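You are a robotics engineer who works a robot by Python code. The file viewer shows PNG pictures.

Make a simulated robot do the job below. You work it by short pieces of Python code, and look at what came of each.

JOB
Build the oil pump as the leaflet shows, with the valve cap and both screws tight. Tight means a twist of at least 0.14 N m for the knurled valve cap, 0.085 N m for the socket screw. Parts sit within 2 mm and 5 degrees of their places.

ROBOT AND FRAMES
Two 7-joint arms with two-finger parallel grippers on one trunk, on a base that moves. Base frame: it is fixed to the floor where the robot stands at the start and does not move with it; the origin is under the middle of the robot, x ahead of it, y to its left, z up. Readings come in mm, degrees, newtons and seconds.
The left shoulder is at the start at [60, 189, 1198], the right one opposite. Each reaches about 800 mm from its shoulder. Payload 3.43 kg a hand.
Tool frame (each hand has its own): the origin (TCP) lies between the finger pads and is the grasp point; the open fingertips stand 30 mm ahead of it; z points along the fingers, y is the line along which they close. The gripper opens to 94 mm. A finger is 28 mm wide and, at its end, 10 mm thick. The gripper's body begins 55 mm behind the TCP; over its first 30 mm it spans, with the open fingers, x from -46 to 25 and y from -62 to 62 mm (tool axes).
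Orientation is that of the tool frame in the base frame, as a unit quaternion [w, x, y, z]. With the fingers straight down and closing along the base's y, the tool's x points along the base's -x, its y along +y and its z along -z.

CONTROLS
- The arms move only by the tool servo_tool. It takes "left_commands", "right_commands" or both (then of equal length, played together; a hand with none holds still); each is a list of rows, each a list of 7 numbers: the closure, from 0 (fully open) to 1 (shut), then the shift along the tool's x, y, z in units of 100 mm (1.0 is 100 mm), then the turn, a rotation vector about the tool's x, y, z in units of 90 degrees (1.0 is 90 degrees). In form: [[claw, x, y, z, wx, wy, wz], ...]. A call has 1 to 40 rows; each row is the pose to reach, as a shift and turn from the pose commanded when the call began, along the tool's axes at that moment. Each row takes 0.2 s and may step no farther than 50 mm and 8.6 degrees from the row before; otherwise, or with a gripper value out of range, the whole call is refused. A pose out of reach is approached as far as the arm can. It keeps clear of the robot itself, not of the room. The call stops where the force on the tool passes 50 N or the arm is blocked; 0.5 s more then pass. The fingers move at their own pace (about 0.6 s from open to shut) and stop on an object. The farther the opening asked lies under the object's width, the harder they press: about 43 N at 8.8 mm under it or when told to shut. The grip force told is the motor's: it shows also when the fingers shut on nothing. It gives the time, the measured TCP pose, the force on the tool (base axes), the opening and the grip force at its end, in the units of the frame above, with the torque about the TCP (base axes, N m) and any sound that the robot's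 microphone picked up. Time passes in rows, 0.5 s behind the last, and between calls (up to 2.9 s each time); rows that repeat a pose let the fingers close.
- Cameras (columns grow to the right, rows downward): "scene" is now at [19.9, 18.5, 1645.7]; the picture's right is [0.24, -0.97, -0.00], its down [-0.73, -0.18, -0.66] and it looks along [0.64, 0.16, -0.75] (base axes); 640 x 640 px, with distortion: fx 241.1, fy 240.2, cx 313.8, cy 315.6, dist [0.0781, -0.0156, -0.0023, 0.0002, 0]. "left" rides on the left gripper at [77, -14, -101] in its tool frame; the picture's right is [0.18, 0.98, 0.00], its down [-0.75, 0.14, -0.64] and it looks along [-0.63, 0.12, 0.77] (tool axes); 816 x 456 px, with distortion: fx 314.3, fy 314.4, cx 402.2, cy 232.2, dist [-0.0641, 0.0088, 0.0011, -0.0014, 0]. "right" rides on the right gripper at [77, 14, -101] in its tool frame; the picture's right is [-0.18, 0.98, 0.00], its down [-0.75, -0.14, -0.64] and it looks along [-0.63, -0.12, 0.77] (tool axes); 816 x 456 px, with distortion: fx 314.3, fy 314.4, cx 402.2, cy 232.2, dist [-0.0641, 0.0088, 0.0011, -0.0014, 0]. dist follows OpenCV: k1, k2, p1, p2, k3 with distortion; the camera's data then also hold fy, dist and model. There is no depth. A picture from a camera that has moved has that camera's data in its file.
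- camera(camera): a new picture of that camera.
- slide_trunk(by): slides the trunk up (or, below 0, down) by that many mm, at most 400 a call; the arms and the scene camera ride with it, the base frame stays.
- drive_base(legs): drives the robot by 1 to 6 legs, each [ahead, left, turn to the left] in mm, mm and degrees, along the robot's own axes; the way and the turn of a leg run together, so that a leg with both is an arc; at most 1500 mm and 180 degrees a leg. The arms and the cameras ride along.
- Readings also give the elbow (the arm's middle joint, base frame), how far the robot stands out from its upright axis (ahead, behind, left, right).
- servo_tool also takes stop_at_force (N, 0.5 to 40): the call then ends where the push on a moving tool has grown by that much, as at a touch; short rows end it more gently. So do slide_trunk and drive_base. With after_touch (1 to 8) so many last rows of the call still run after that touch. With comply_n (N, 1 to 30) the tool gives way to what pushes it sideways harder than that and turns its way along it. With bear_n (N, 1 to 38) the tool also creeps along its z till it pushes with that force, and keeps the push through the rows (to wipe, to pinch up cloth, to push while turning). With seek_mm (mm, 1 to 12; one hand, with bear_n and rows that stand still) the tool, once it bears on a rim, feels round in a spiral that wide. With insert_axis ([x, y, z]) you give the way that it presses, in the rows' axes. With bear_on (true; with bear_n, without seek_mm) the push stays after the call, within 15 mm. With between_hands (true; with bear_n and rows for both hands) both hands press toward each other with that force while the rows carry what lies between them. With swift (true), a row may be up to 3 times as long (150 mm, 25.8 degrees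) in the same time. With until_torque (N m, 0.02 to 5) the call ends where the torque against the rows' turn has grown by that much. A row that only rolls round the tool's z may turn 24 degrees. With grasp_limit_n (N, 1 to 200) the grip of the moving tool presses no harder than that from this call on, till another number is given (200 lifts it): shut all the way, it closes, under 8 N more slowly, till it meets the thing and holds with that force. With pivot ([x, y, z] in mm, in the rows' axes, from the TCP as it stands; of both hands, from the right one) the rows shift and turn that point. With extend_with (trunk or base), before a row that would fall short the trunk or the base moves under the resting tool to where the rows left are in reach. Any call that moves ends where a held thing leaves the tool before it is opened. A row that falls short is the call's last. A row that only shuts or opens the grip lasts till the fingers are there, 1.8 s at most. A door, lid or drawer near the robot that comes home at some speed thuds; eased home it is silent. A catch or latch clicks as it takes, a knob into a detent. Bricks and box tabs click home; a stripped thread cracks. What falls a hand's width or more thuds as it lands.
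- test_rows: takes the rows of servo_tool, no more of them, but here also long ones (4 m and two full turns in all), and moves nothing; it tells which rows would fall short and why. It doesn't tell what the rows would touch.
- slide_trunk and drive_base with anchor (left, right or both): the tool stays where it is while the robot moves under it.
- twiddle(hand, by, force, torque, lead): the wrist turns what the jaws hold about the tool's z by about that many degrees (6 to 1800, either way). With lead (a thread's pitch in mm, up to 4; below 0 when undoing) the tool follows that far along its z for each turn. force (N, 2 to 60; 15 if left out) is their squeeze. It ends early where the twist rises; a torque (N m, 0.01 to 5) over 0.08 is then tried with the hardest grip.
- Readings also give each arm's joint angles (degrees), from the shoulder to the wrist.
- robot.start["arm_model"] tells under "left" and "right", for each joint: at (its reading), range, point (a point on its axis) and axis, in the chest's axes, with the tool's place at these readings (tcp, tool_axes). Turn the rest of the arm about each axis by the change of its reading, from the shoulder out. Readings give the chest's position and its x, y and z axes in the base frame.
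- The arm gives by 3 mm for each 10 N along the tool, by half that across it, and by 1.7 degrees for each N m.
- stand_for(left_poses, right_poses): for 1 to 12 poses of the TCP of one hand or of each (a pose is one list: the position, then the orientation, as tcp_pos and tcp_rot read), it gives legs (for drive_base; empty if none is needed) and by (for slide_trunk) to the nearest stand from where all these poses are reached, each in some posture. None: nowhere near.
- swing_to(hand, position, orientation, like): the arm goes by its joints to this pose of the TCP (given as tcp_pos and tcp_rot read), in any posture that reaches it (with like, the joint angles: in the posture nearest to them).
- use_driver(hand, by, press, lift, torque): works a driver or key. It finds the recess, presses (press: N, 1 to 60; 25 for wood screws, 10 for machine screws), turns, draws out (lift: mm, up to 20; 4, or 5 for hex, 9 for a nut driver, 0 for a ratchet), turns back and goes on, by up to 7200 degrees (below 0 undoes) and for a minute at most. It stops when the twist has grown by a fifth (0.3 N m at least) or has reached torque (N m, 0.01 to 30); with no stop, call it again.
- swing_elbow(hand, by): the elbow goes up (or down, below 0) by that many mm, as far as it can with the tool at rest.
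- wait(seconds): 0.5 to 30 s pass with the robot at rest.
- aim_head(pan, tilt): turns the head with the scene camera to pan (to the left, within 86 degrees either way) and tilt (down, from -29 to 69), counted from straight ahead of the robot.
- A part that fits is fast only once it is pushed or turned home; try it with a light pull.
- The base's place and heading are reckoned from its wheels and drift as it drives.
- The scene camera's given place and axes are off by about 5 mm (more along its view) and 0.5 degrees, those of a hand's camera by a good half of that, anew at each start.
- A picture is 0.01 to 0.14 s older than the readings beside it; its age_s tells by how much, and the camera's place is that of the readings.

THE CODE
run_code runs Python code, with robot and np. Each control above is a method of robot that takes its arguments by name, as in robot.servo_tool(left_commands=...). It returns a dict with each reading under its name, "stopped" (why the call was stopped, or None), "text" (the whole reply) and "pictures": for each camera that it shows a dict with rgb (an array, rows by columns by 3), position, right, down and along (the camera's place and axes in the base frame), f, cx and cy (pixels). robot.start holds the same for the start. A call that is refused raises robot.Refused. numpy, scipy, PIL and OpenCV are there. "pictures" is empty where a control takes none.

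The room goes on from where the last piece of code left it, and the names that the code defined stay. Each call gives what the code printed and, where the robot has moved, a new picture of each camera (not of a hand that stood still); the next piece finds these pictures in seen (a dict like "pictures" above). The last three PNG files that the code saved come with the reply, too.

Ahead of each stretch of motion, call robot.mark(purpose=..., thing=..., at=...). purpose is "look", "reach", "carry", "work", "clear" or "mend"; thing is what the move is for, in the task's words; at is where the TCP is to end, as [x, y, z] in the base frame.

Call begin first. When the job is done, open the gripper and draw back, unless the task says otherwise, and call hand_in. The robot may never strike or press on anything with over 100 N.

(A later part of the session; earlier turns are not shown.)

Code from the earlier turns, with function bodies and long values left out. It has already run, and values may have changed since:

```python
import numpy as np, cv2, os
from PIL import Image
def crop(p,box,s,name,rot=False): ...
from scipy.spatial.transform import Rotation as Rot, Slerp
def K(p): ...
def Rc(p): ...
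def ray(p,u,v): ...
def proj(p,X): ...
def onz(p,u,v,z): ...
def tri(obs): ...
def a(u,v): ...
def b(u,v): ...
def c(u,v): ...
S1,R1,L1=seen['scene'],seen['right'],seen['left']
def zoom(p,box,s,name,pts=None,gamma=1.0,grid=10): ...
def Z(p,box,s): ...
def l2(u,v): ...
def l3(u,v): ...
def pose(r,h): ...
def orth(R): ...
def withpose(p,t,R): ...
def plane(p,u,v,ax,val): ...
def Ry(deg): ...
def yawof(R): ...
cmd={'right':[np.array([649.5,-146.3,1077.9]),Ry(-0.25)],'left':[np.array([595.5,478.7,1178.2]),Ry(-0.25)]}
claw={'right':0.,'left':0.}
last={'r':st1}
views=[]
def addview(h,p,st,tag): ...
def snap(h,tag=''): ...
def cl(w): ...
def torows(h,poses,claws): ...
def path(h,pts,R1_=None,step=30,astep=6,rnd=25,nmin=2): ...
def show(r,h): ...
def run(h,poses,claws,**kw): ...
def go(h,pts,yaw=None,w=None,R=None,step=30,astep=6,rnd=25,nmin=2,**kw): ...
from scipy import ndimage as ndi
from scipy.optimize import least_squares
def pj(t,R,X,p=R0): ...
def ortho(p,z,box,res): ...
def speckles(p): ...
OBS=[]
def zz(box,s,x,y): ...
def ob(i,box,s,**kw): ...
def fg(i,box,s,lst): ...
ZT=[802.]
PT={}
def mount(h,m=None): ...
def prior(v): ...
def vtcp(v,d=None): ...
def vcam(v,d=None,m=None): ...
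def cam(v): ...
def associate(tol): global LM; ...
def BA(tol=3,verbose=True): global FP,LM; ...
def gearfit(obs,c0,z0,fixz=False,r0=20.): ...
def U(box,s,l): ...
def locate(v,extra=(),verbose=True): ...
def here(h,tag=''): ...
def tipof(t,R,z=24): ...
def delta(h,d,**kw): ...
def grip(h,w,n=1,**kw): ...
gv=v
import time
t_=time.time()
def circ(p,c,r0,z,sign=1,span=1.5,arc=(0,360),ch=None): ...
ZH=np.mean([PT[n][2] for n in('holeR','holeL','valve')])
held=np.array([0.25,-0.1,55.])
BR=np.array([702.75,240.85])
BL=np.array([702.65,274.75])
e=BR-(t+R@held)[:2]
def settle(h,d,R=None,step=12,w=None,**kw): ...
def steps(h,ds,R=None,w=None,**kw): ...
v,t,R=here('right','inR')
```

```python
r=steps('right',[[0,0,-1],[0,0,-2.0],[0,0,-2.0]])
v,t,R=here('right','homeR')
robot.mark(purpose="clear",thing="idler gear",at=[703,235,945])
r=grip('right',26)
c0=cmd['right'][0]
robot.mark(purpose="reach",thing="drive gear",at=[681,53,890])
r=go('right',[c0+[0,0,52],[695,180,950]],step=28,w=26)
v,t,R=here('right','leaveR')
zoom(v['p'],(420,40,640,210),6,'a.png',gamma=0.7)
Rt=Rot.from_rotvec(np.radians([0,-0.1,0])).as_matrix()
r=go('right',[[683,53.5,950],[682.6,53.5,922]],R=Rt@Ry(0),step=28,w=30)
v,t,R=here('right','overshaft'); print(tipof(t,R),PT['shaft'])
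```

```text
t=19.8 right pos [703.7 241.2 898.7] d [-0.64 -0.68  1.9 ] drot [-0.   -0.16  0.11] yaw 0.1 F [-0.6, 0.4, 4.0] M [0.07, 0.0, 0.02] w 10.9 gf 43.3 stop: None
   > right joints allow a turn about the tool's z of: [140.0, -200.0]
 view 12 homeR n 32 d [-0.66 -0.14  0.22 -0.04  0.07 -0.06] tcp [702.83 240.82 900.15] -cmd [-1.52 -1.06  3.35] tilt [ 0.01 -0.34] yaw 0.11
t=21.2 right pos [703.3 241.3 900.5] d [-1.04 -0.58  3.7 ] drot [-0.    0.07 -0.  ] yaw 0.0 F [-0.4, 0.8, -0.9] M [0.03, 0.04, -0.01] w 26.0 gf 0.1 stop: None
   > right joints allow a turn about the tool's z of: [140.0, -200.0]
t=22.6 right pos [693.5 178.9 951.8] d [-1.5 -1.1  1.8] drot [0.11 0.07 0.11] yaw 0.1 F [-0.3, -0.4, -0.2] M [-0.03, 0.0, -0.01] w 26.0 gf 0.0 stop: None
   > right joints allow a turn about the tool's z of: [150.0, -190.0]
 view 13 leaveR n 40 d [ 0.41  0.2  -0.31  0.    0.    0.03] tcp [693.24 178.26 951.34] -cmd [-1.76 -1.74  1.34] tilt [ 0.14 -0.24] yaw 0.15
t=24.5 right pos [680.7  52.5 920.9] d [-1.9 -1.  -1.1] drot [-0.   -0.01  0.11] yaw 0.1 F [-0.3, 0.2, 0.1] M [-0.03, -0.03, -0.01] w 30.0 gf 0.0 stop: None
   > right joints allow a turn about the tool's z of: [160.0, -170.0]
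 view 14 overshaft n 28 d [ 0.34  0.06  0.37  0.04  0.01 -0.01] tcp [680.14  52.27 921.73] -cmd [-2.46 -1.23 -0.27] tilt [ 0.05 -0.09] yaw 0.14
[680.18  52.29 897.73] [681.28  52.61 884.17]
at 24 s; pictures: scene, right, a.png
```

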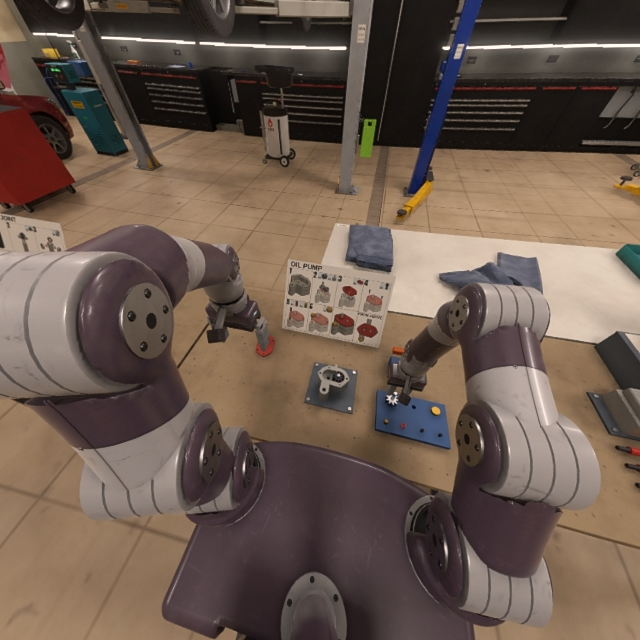

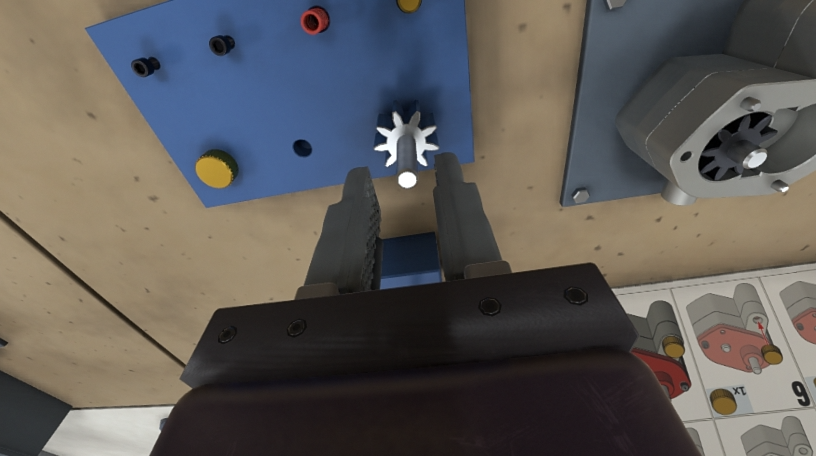

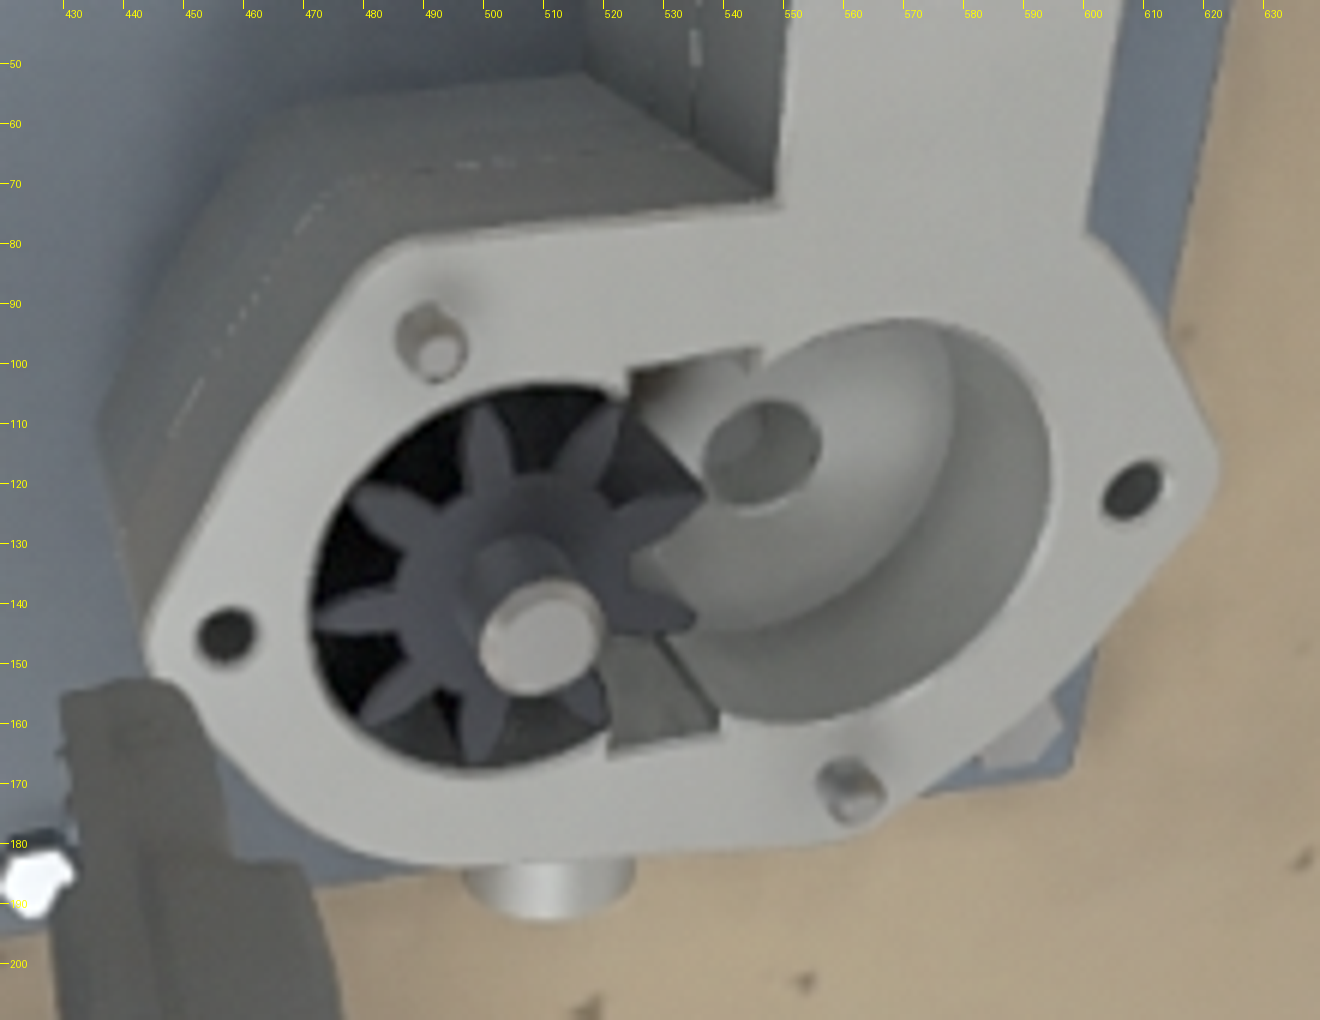

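```python
print(gearfit([(cam(views[13]),U((420,40),6,[(482,405),(617,403),(704,495),(697,622),(605,725),(477,767),(364,724),(314,620),(355,490)]))],BR,867.2,True))
e=np.array([681.35,52.65])-tipof(t,R)[:2]
r=settle('right',[e[0]-0.4,e[1],-31.5],w=24,step=14)
v,t,R=here('right','atshaft'); print(tipof(t,R,18))
if np.linalg.norm(tipof(t,R)[:2]-PT['shaft'][:2])<1.3 and abs(r['right_ft_force'][2])<3:
    r=grip('right',0); v,t,R=here('right','gripshaft'); gv=v
    held=R.T@(np.r_[681.35,52.65,817]-t); print(held,R.T@(np.r_[681.35,52.65,872]-t))
zoom(v['p'],(340,100,470,230),8,'b.png',gamma=0.7)
```

```text
(array([703.47, 240.98, 867.2 ,  20.77, -10.05]), np.float64(0.28217354037972275))
t=25.6 right pos [681.3  53.  892. ] d [-2.07 -0.86  1.5 ] drot [-0.   -0.01  0.11] yaw 0.1 F [0.9, -0.1, 0.5] M [0.0, 0.04, 0.02] w 23.9 gf 0.0 stop: None
   > right joints allow a turn about the tool's z of: [160.0, -170.0]
 view 15 atshaft n 27 d [ 0.07 -0.32 -0.53  0.01  0.06 -0.01] tcp [681.85  52.81 891.75] -cmd [-1.53 -1.05  1.25] tilt [ 0.   -0.07] yaw 0.13
[681.87  52.81 873.75]
t=26.2 right pos [681.  53. 892.] d [-2.37 -0.86  1.5 ] drot [-0.11  0.1   0.11] yaw 0.1 F [0.1, 0.6, 0.2] M [0.0, 0.0, -0.01] w 11.1 gf 42.8 stop: None
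   > right joints allow a turn about the tool's z of: [160.0, -170.0]
 view 16 gripshaft n 27 d [ 0.04 -0.31 -0.5   0.06  0.04 -0.  ] tcp [681.49  52.76 891.79] -cmd [-1.88 -1.09  1.29] tilt [-0.02  0.  ] yaw 0.14
[ 0.14 -0.09 74.79] [ 0.14 -0.11 19.79]
at 26 s; pictures: scene, right, b.png
```

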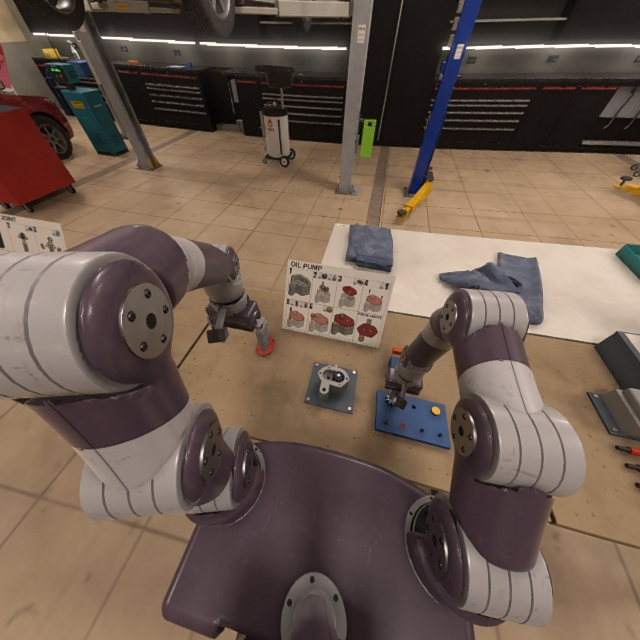

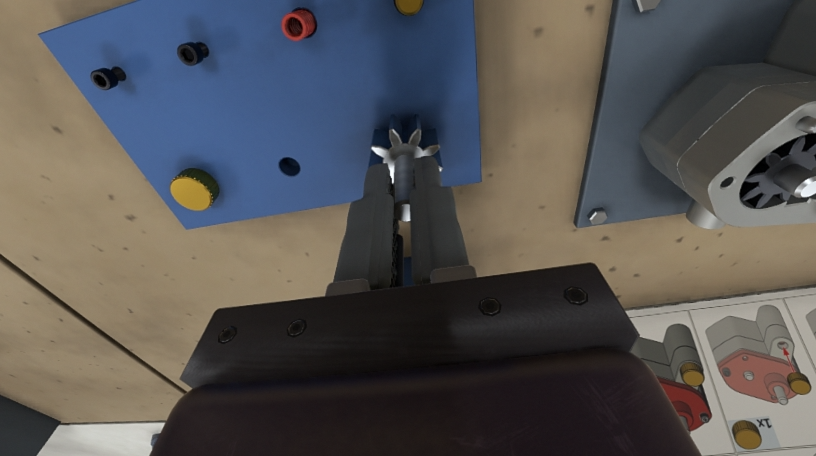

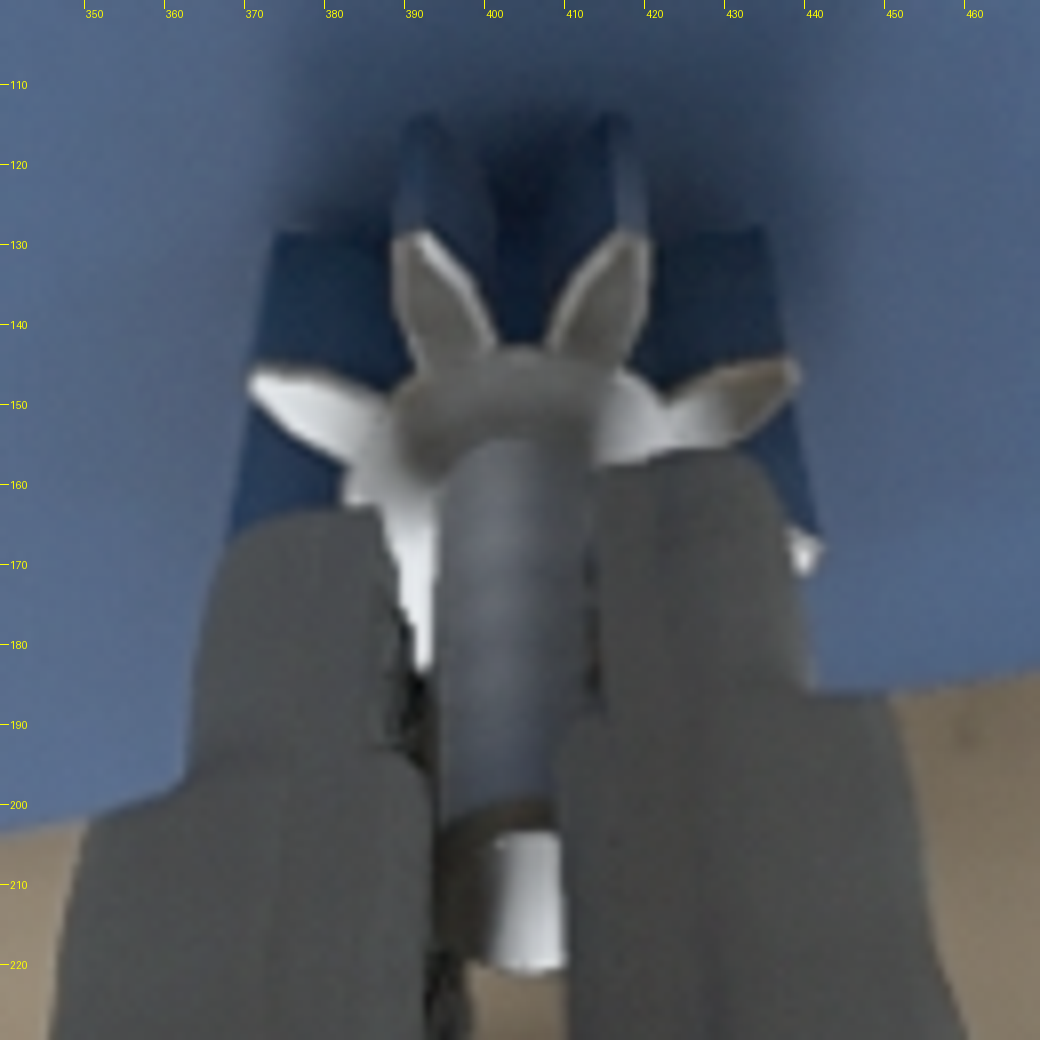

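```python
robot.mark(purpose="carry",thing="drive gear",at=[703,275,920])
def carry(h,pts,R=None,w=None,lift0=3,step=28,rnd=25,astep=6,**kw):
    c0=cmd[h][0]; ps=path(h,pts,R,step,astep,rnd)
    if lift0: ps=[(c0+[0,0,lift0],cmd[h][1])]+ps
    a_,b_=ps[-2][0],ps[-1][0]; ps.insert(-1,(b_+(a_-b_)*0.2,ps[-1][1]))
    c1=claw[h] if w is None else cl(w); return run(h,ps,[c1]*len(ps),**kw)
c0=cmd['right'][0]
Rt=Rot.from_rotvec(np.radians([0.1,0.0,0])).as_matrix()
r=carry('right',[[c0[0],c0[1],992],[704.1,275.7,992],[704.1,275.7,949]],Rt@Ry(-0.2))
v,t,R=here('right','rimL'); print('gear',t+R@held,'err',BL-(t+R@held)[:2])
zoom(v['p'],(340,100,470,230),8,'b.png',gamma=0.7)
```

```text
t=30.4 right pos [703.3 274.4 950. ] d [-0.8 -1.3  1. ] drot [ 0.01  0.23 -0.26] yaw -0.5 F [0.3, 0.4, -1.9] M [0.03, 0.0, -0.03] w 11.1 gf 43.3 stop: None
   > right joints allow a turn about the tool's z of: [130.0, -200.0]
 view 17 rimL n 33 d [-0.64  0.16 -0.1   0.   -0.04 -0.05] tcp [702.46 274.6  950.13] -cmd [-1.64 -1.1   1.13] tilt [0.11 0.2 ] yaw -0.43
gear [702.05 274.67 875.34] err [0.6  0.08]
at 30 s; pictures: scene, right, b.png
```

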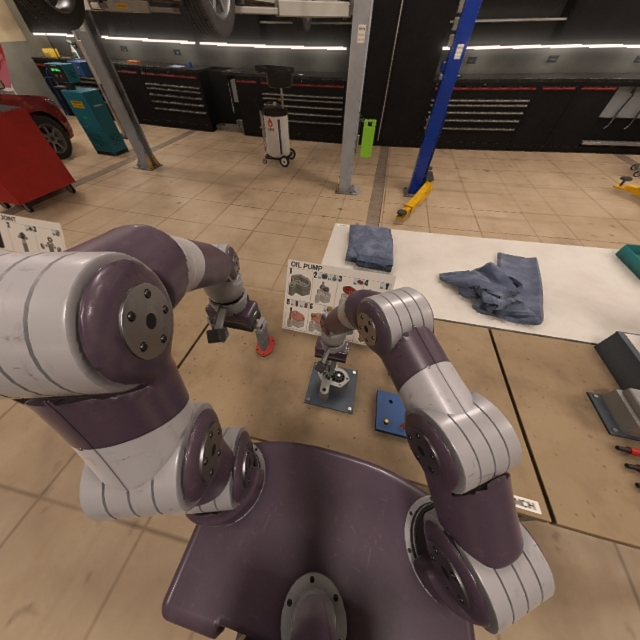

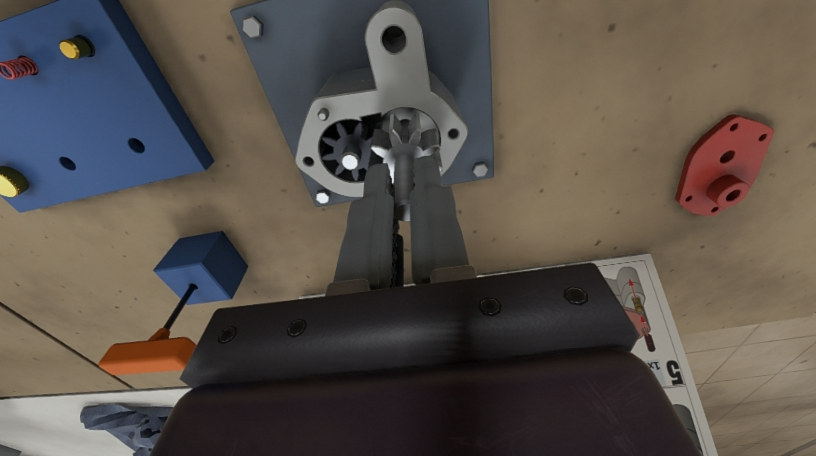

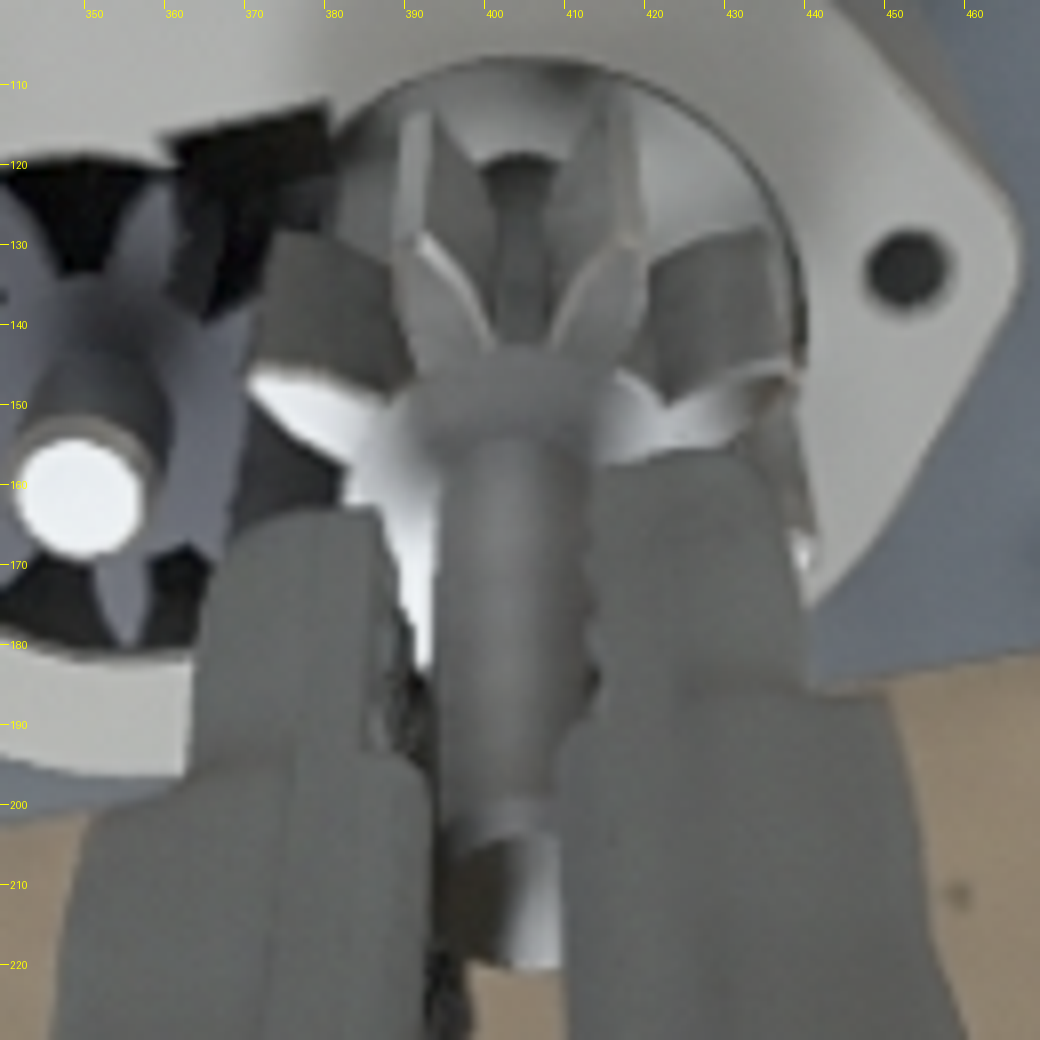

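```python
r=steps('right',[[0.35,0.1,-z] for z in (2.5,5,7,8.5,10,12,14,16,18,20.5,23,25.5,28,30,31.3,32.3)],stop_at_force=7)
v,t,R=here('right','inL'); print('gear',t+R@held,'err',BL-(t+R@held)[:2])
zoom(v['p'],(310,100,480,230),8,'b.png',gamma=0.7)
```

```text
t=33.8 right pos [703.8 275.5 919.4] d [-0.65 -0.3   2.7 ] drot [ 0.13  0.23 -0.37] yaw -0.6 F [-1.2, 1.4, 3.0] M [0.01, 0.03, -0.04] w 11.1 gf 42.9 stop: None
   > right joints allow a turn about the tool's z of: [130.0, -200.0]
 view 18 inL n 31 d [-0.27 -0.84  0.23 -0.04  0.01  0.06] tcp [703.34 274.48 919.96] -cmd [-1.11 -1.32  3.26] tilt [0.18 0.22] yaw -0.43
gear [702.9  274.63 845.17] err [-0.25  0.12]
at 34 s; pictures: scene, right, b.png
```

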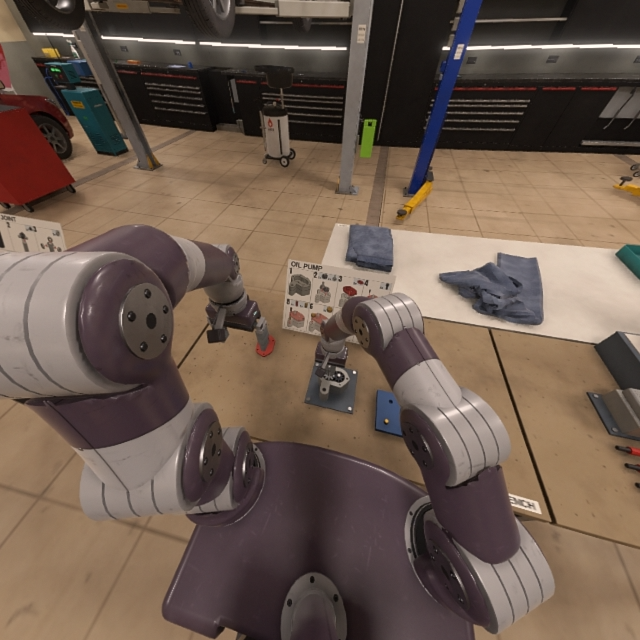

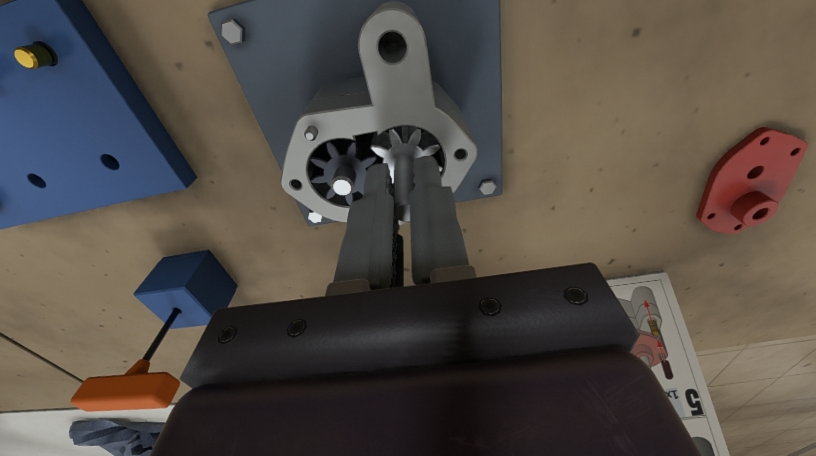

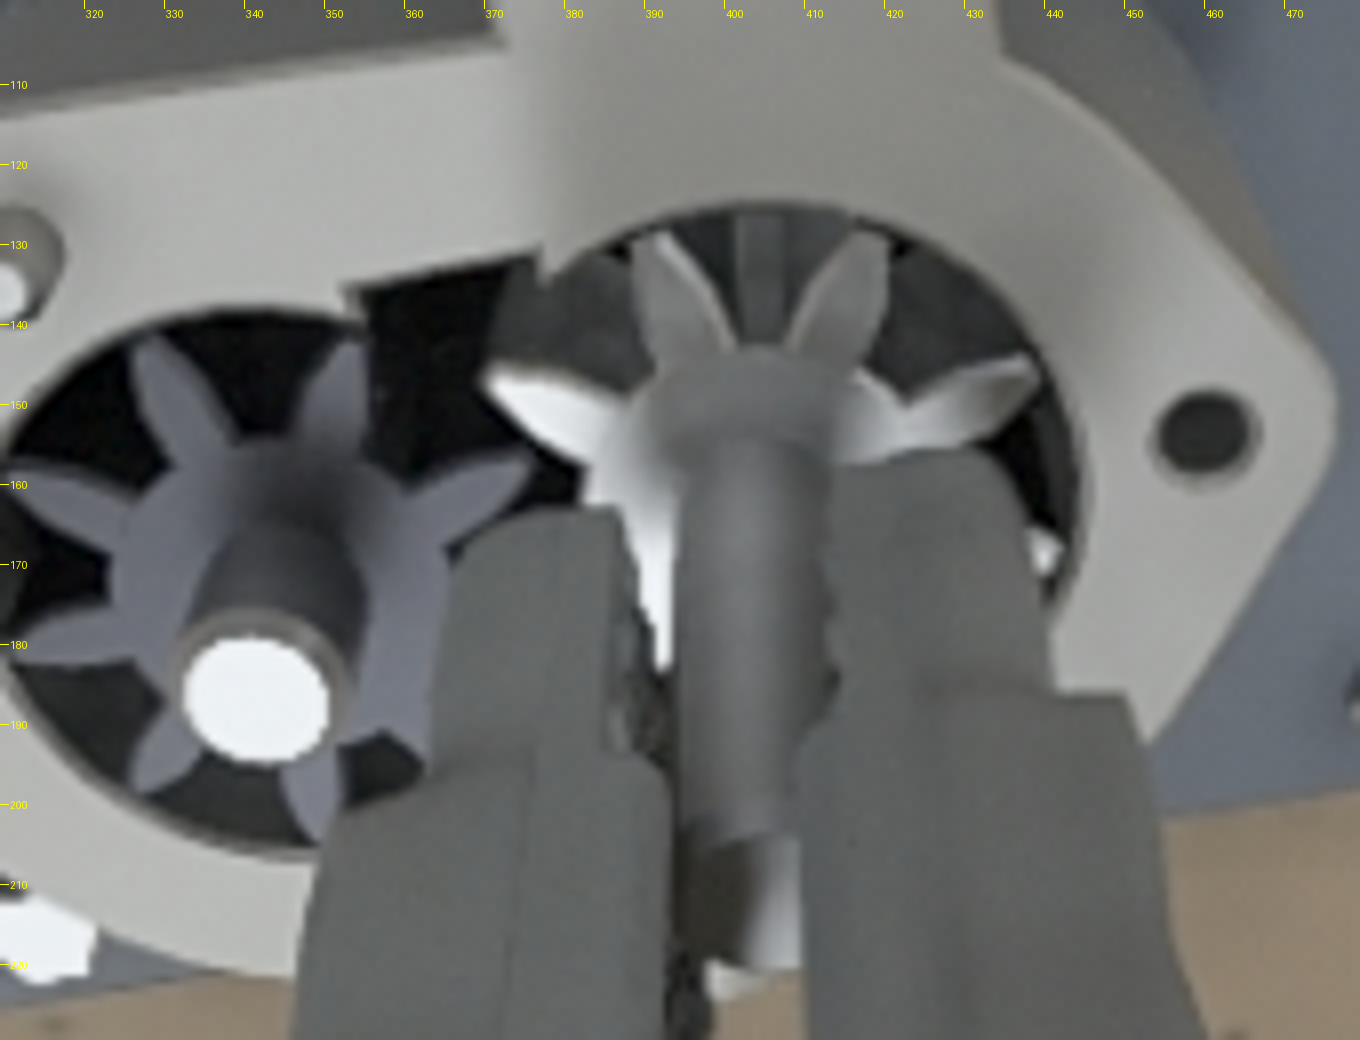

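```python
zoom(views[18]['p'],(685,115,816,245),8,'a.png',gamma=0.7)
zoom(views[9]['p'],(390,155,460,225),14,'b.png',gamma=0.7)
p=cam(views[18]); print('leaflet corner',onz(p,664,272,ZT[0]))
print(tri([(S1,275+122/9-.5,252+65/9-.5),a(195,83)]),tri([(S1,275+62/9-.5,252+690/9-.5),a(178,455)]))
```

```text
leaflet corner [917.93 524.46 799.15]
(array([1038.95,  514.54, 1085.33]), [2.4, 2.4]) (array([899.38, 523.38, 820.65]), [1.5, 1.5])
at 34 s; pictures: a.png, b.png
```

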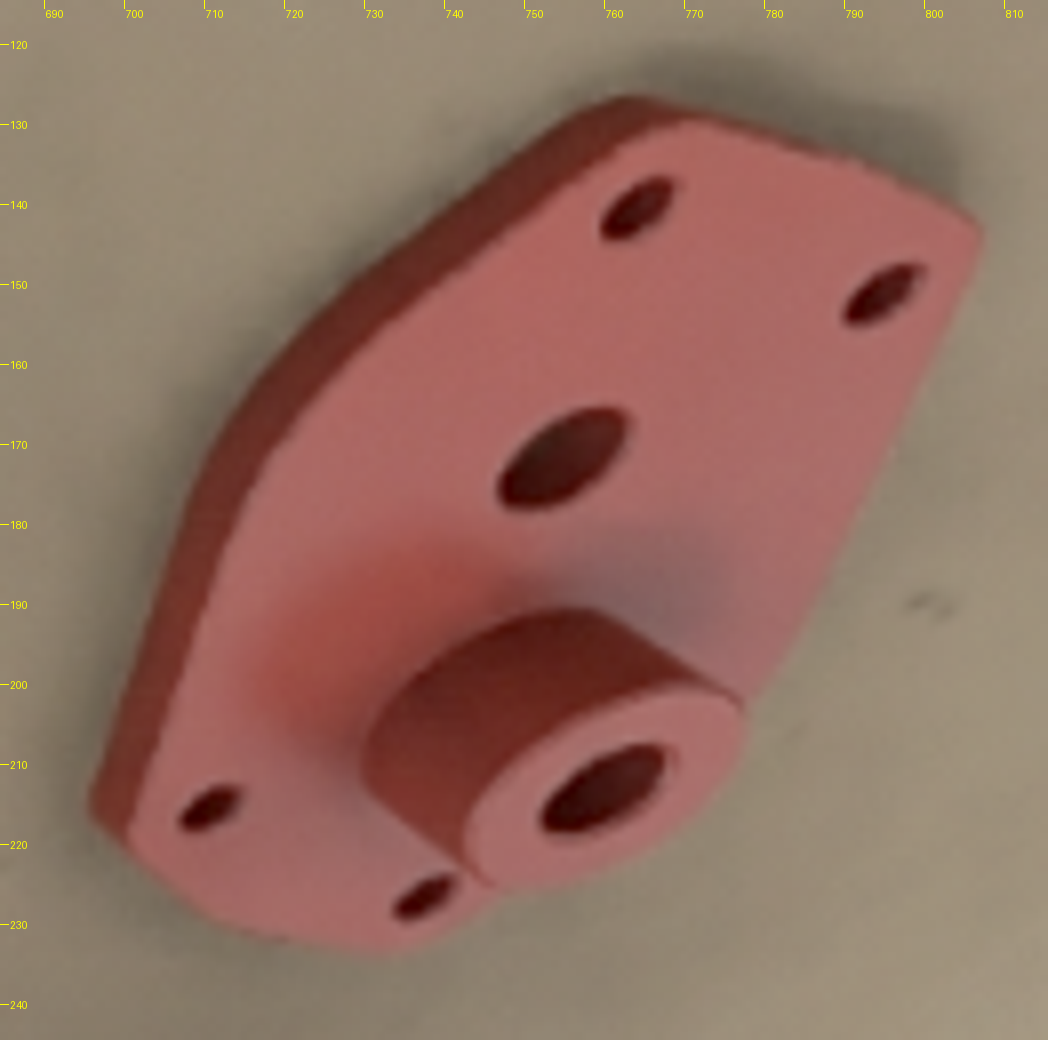

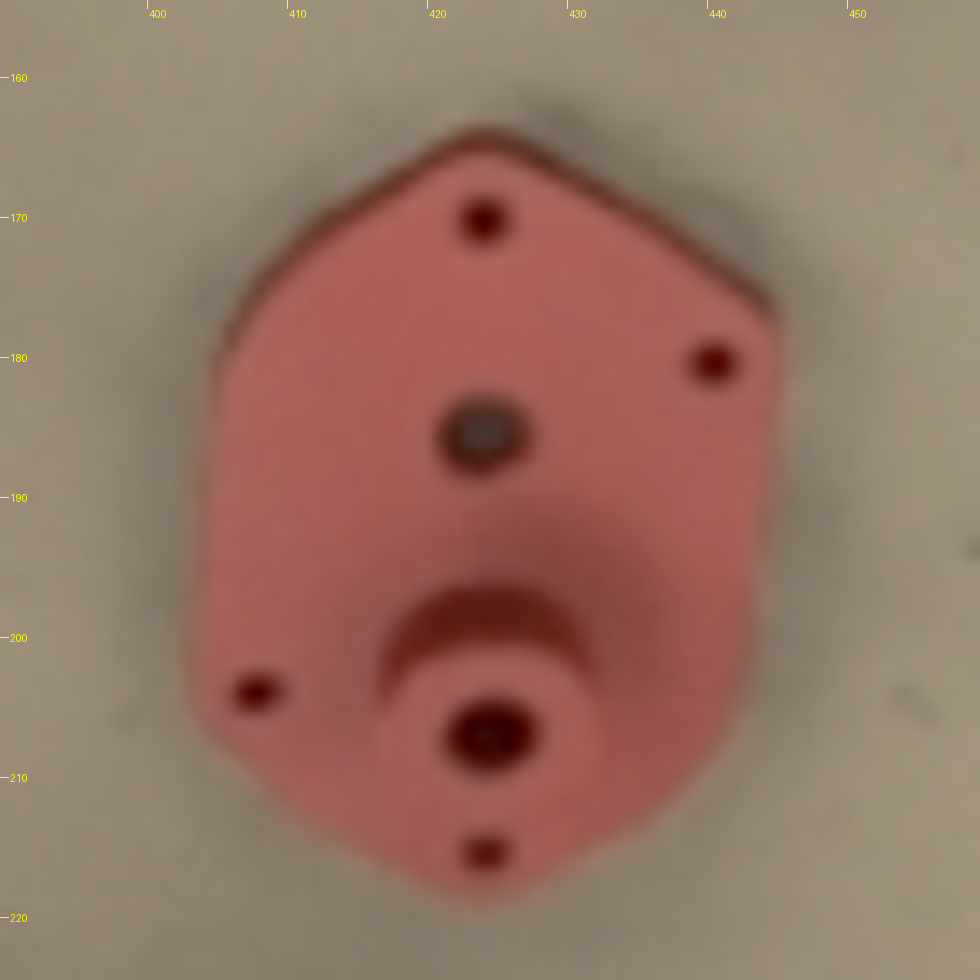

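```python
ob(18,(685,115),8,cR=(638,208),cN=(884,294),cI=(566,458),cF=(211,808),cL=(425,897),cB=(605,789))
ob(9,(390,155),14,cR=(484,220),cN=(713,362),cI=(484,435),cF=(257,692),cL=(486,853),cB=(490,735))
BA(2)
def covang(): 
    d=PT['cL']-PT['cR']; return np.degrees(np.arctan2(d[1],d[0]))
print(covang(),np.linalg.norm(PT['cL']-PT['cR']))
print(circ(cam(views[18]),PT['cB'],14,PT['cB'][2],-1,span=3,arc=(170,320)))
cy=covang()-90
def test(h,poses): print(robot.test_rows(**{h+'_commands':torows(h,poses,[claw[h]]*len(poses))})['text'])
B=PT['cB']
test('left',[([720,520,1040],Ry(-35)),([B[0],B[1],930],Ry(cy)),([B[0],B[1],838],Ry(cy)),([B[0],B[1],980],Ry(cy)),([703,275,980],Ry(0)),([703,275,908],Ry(0))])
test('right',[([703,275,975],Ry(0)),([650,100,975],Ry(0)),([609,-40,930],Ry(0)),([609,-40,850],Ry(0)),([609,-92,850],Ry(0)),([609,67,850],Ry(0))])
```

```text
cost 227 n 1288 lm 102 table 799.15 0.51 FP [13.55  0.65 29.96] fing rms [0.16 0.63]
mR [-0.94 -0.35 -3.46  0.06 -0.03  0.03] [0.11 0.24 0.46 0.04 0.04 0.04]
mL [-0.84 -2.18  5.95  0.    0.19  0.27] [0.25 0.32 0.41 0.09 0.08 0.07]
13 leaveR d [ 0.51  0.23 -0.27  0.01 -0.02  0.03] tcp [693.34 178.28 951.38] -cmd [-1.66 -1.72  1.38] [0.15 0.04 0.15] n 40 med e 0.07
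14 overshaft d [ 0.37  0.11  0.39  0.04 -0.02 -0.02] tcp [680.17  52.32 921.75] -cmd [-2.43 -1.18 -0.25] [ 0.05 -0.01  0.14] n 29 med e 0.06
15 atshaft d [ 0.13 -0.24 -0.49  0.01  0.04 -0.01] tcp [681.91  52.9  891.8 ] -cmd [-1.46 -0.96  1.3 ] [-0.    0.01  0.13] n 28 med e 0.06
16 gripshaft d [ 0.11 -0.23 -0.45  0.06  0.03 -0.01] tcp [681.56  52.84 891.83] -cmd [-1.82 -1.02  1.33] [-0.02  0.09  0.13] n 28 med e 0.06
17 rimL d [-0.4   0.23 -0.03  0.   -0.03 -0.05] tcp [702.7  274.67 950.2 ] -cmd [-1.4  -1.03  1.2 ] [ 0.01  0.21 -0.23] n 38 med e 0.06
18 inL d [-0.07 -0.77  0.27 -0.04  0.    0.06] tcp [703.53 274.55 920.  ] -cmd [-0.92 -1.25  3.3 ] [ 0.08  0.21 -0.23] n 43 med e 0.08
boltFR [765.11 185.72 811.65] [0.36 0.21 0.6 ]
boltNR [626.08 185.66 811.49] [0.32 0.29 0.63]
boreL [702.8  274.8  844.98] [0.31 0.2  0.56]
boreR [702.83 240.94 844.89] [0.35 0.19 0.68]
cB [826.24 563.47 822.89] [0.71 0.72 0.78]
cF [835.68 535.86 807.09] [0.76 0.7  0.85]
cI [793.11 556.19 807.12] [0.64 0.71 0.81]
cL [856.09 570.7  806.62] [0.81 0.78 0.84]
cN [778.35 581.43 807.17] [0.61 0.75 0.79]
cR [764.26 549.76 806.64] [0.57 0.68 0.79]
cap [681.27 -86.6  829.83] [0.32 0.27 0.57]
dFtop [731.88 277.82 875.3 ] [0.47 0.23 0.78]
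dNtop [675.02 231.8  875.06] [0.32 0.19 0.68]
holeL [702.89 304.84 868.38] [0.34 0.22 0.61]
holeR [703.17 210.79 868.42] [0.3  0.18 0.54]
idler [681.69 -22.1  852.91] [0.32 0.2  0.6 ]
plunger [608.39  67.51 829.71] [0.27 0.23 0.58]
s1 [608.51 -39.94 830.6 ] [0.28 0.21 0.62]
s2 [608.57 -91.71 830.79] [0.3  0.26 0.61]
shaft [681.35  52.65 884.21] [0.28 0.17 0.52]
spring [608.46  15.71 833.58] [0.27 0.2  0.55]
trayFL [715.    98.03 816.4 ] [0.32 0.19 0.57]
trayFR [ 715.44 -121.45  816.89] [0.36 0.31 0.58]
trayhole [681.39 -22.16 816.46] [0.4  0.89 1.06]
valve [645.96 279.76 868.37] [0.28 0.19 0.6 ]
12.849081622026622 94.18544671451701
[828.05 563.54  14.75   0.45]
left hand would fall short: row 5, 6 (row 5: the arm would meet the other arm; short by 87.0 mm and 21.0 degrees; no clear posture reaches the last pose from here; it does with the base -100.0 mm ahead and 0.0 to the left; it does with the tool turned by [-30.0, 0.0, 0.0] degrees about the base axes; with extend_with the robot looks for a place from which the rows are in reach)
every row is in reach
at 34 s; pictures: scene
```

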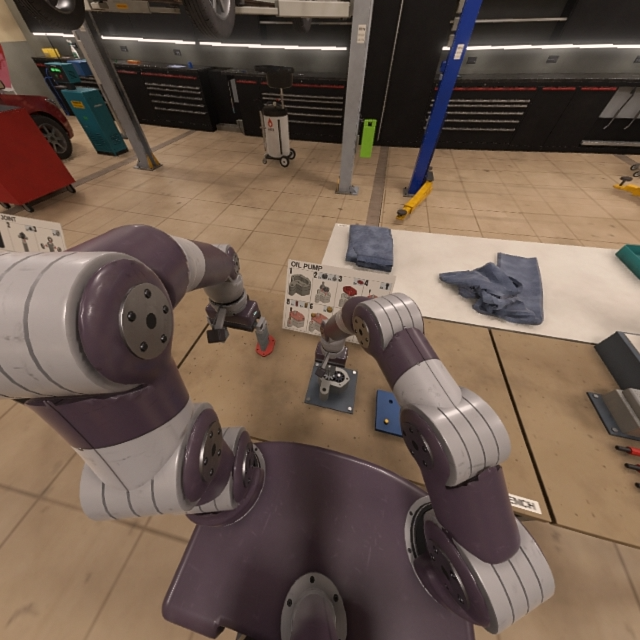

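```python
def both(pr,pl,wr=None,wl=None,**kw):
    n=max(len(pr),len(pl)); pr=pr+[pr[-1]]*(n-len(pr)); pl=pl+[pl[-1]]*(n-len(pl))
    cr=claw['right'] if wr is None else cl(wr); c_l=claw['left'] if wl is None else cl(wl)
    r=robot.servo_tool(right_commands=torows('right',pr,[cr]*n),left_commands=torows('left',pl,[c_l]*n),**kw); last['r']=r
    cmd['right']=[np.array(pr[-1][0],float),pr[-1][1]]; cmd['left']=[np.array(pl[-1][0],float),pl[-1][1]]; claw['right']=cr; claw['left']=c_l
    show(r,'right'); show(r,'left'); return r
robot.mark(purpose="clear",thing="drive gear",at=[690,200,975])
r=grip('right',26)
c0=cmd['right'][0]
robot.mark(purpose="reach",thing="pump cover",at=[826,563,839])
pl=path('left',[[730,525,1050]],Ry(-38),step=30,astep=6.5); pr=path('right',[[c0[0],c0[1],975],[690,200,975]],Ry(0),nmin=len(pl),rnd=20)
r=both(pr,pl,26,70)
vr,_,_=here('right','leaveL'); v,t,R=here('left','lin1')
zoom(vr['p'],(410,0,610,200),6,'a.png',gamma=0.7)
Image.fromarray(v['p']['rgb']).save('b.png')
if r['stopped'] is None:
    pl=path('left',[[B[0]-3,B[1],935],[B[0]+1,B[1],885]],Ry(cy),step=30,astep=6.5); pr=path('right',[[640,40,965],[612,-39,935]],Ry(0),nmin=len(pl))
    r=both(pr,pl,26,48)
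    vr,_,_=here('right','wait1'); v,t,R=here('left','lin2')
```

```text
t=35.2 right pos [704.3 275.  919.5] d [-0.15 -0.8   2.8 ] drot [ 0.13  0.34 -0.37] yaw -0.6 F [1.0, -0.6, -0.3] M [0.05, 0.03, 0.04] w 26.2 gf 0.1 stop: None
   > right joints allow a turn about the tool's z of: [130.0, -200.0]
t=38.2 right pos [688.3 199.9 977.5] d [-1.7 -0.1  2.5] drot [-0.11  0.11 -0.11] yaw -0.1 F [0.3, 0.3, 0.4] M [0.03, -0.03, 0.01] w 26.2 gf 0.0 stop: None
   > left joints allow a turn about the tool's z of: [110.0, -220.0]
   > right joints allow a turn about the tool's z of: [140.0, -190.0]
t=38.2 left pos [ 728.2  525.7 1049.5] d [-1.8  0.7 -0.5] drot [-0.22  0.07  0.19] yaw -37.8 F [-0.2, 0.0, 0.3] M [-0.04, -0.01, -0.03] w 69.9 gf 0.0 stop: None
   > left joints allow a turn about the tool's z of: [110.0, -220.0]
   > right joints allow a turn about the tool's z of: [140.0, -190.0]
 view 19 leaveL n 40 d [-0.41 -0.51 -0.34  0.03 -0.04  0.08] tcp [687.92 199.15 977.22] -cmd [-2.08 -0.85  2.22] tilt [-0.12  0.04] yaw 0.05
 view 20 lin1 n 23 d [ 0.7   0.36 -0.24  0.   -0.04  0.  ] tcp [ 728.64  525.44 1049.56] -cmd [-1.36  0.44 -0.44] tilt [-0.19 -0.01] yaw -37.81
t=41.3 right pos [609.2 -38.3 934.5] d [-2.8  0.7 -0.5] drot [-0.11  0.11 -0.11] yaw -0.1 F [0.0, -0.7, 0.0] M [0.03, 0.02, -0.01] w 26.2 gf 0.0 stop: None
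   > left joints allow a turn about the tool's z of: [70.0, -260.0]
   > right joints allow a turn about the tool's z of: [180.0, -160.0]
t=41.3 left pos [826.  563.1 885.9] d [-1.24 -0.37  0.9 ] drot [-0.18  0.14 -0.35] yaw -77.5 F [-0.3, -0.8, 0.0] M [-0.03, 0.0, -0.01] w 47.9 gf 0.0 stop: None
   > left joints allow a turn about the tool's z of: [70.0, -260.0]
   > right joints allow a turn about the tool's z of: [180.0, -160.0]
 view 21 wait1 n 27 d [ 0.25  0.39 -0.12  0.03 -0.06  0.09] tcp [609.61 -38.61 934.53] -cmd [-2.39  0.39 -0.47] tilt [-0.08  0.03] yaw 0.07
 view 22 lin2 n 16 d [ 1.05 -0.67 -1.37 -0.08 -0.04  0.06] tcp [825.8  562.32 884.93] -cmd [-1.44 -1.15 -0.07] tilt [-0.31  0.13] yaw -77.39
at 41 s; pictures: scene, right, left, a.png, b.png
```

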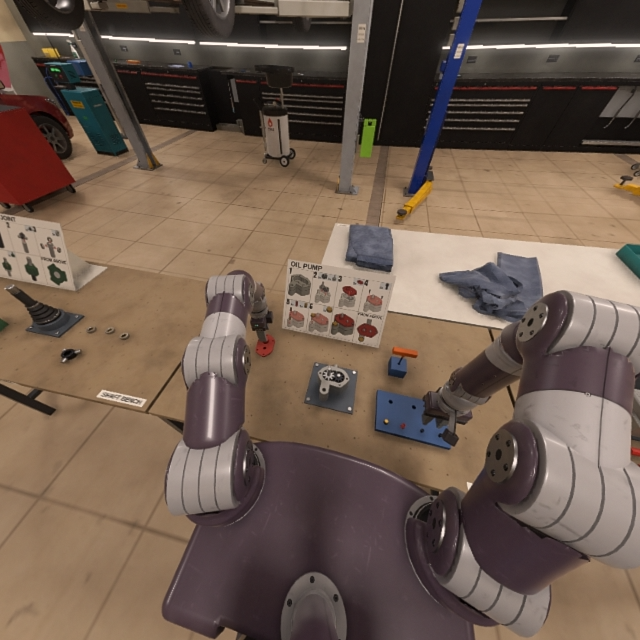

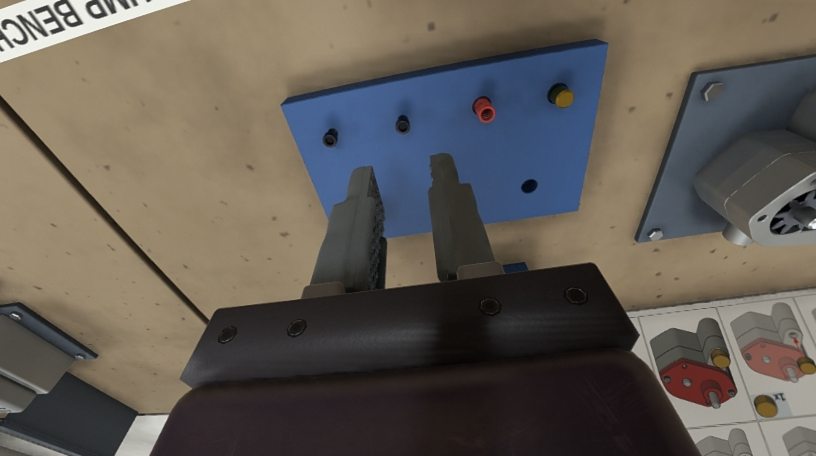

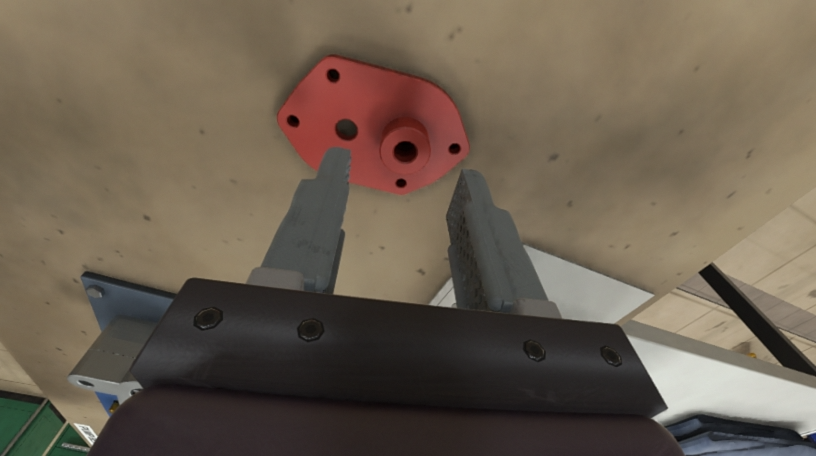

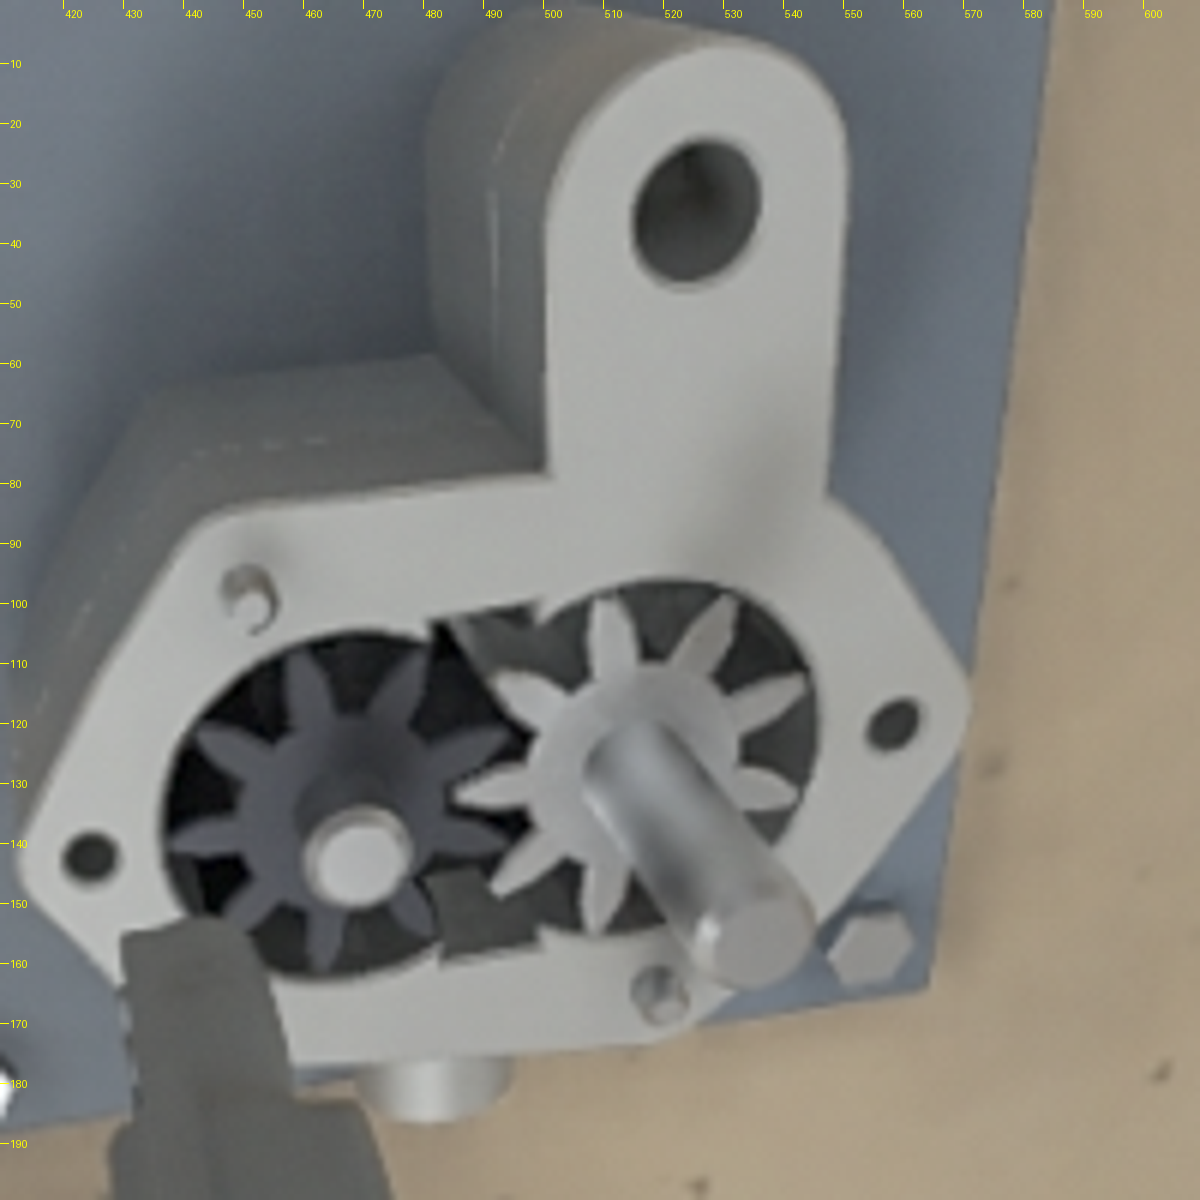

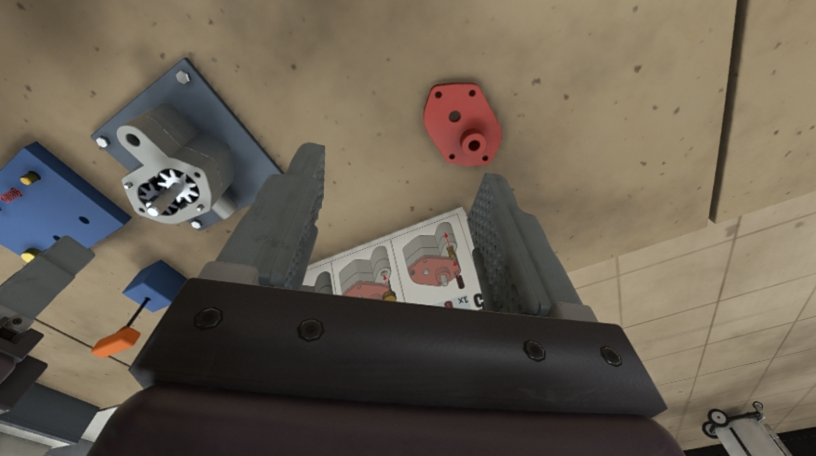

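```python
RAD=dict(cR=3.2,cL=3.2,cN=3.2,cF=3.2,cI=6.3,cB=6.3,holeR=3.2,holeL=3.2,valve=6.3)
def autoob(i,names,sign=1,verbose=True):
    p=cam(views[i])
    for n in names:
        s=circ(p,PT[n],RAD[n],PT[n][2],sign,span=2.0)
        if verbose: print(i,n,s)
        if abs(s[2]-RAD[n])<0.8 and s[3]<0.2:
            uv=pj(p['position'],Rc(p),np.r_[s[:2],PT[n][2]])[0]
            OBS[:]=[o for o in OBS if not(o[0]==i and o[1]==n)]; OBS.append((i,n,uv[0],uv[1]))
CN=['cR','cL','cN','cF','cI','cB']
for i in (20,22): autoob(i,CN)
autoob(19,['holeR','holeL','valve']); autoob(20,['holeL','valve'])
zoom(views[22]['p'],(270,45,500,230),6,'a.png',gamma=0.7,pts=[o[2:] for o in OBS if o[0]==22])
zoom(views[20]['p'],(300,130,510,230),7,'b.png',gamma=0.7)
```

```text
20 cR [764.29 549.69   3.45   0.14]
20 cL [856.27 570.36   3.34   0.14]
20 cN [778.38 581.76   3.3    0.11]
20 cF [836.   536.11   3.27   0.16]
20 cI [793.21 556.5    6.4    0.12]
20 cB [826.66 563.98   6.24   0.15]
22 cR [764.54 549.83   3.4    0.06]
22 cL [856.08 570.43   3.46   0.05]
22 cN [778.95 581.93   3.29   0.05]
22 cF [836.06 536.36   3.33   0.07]
22 cI [793.84 556.63   6.44   0.06]
22 cB [827.09 564.12   6.42   0.14]
19 holeR [703.09 210.77   3.27   0.14]
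19 holeL [702.95 304.72   3.05   0.1 ]
19 valve [646.06 279.65   6.38   0.06]
20 holeL [702.86 304.8    2.8    0.16]
20 valve [646.   279.52   6.21   0.14]
at 41 s; pictures: a.png, b.png
```

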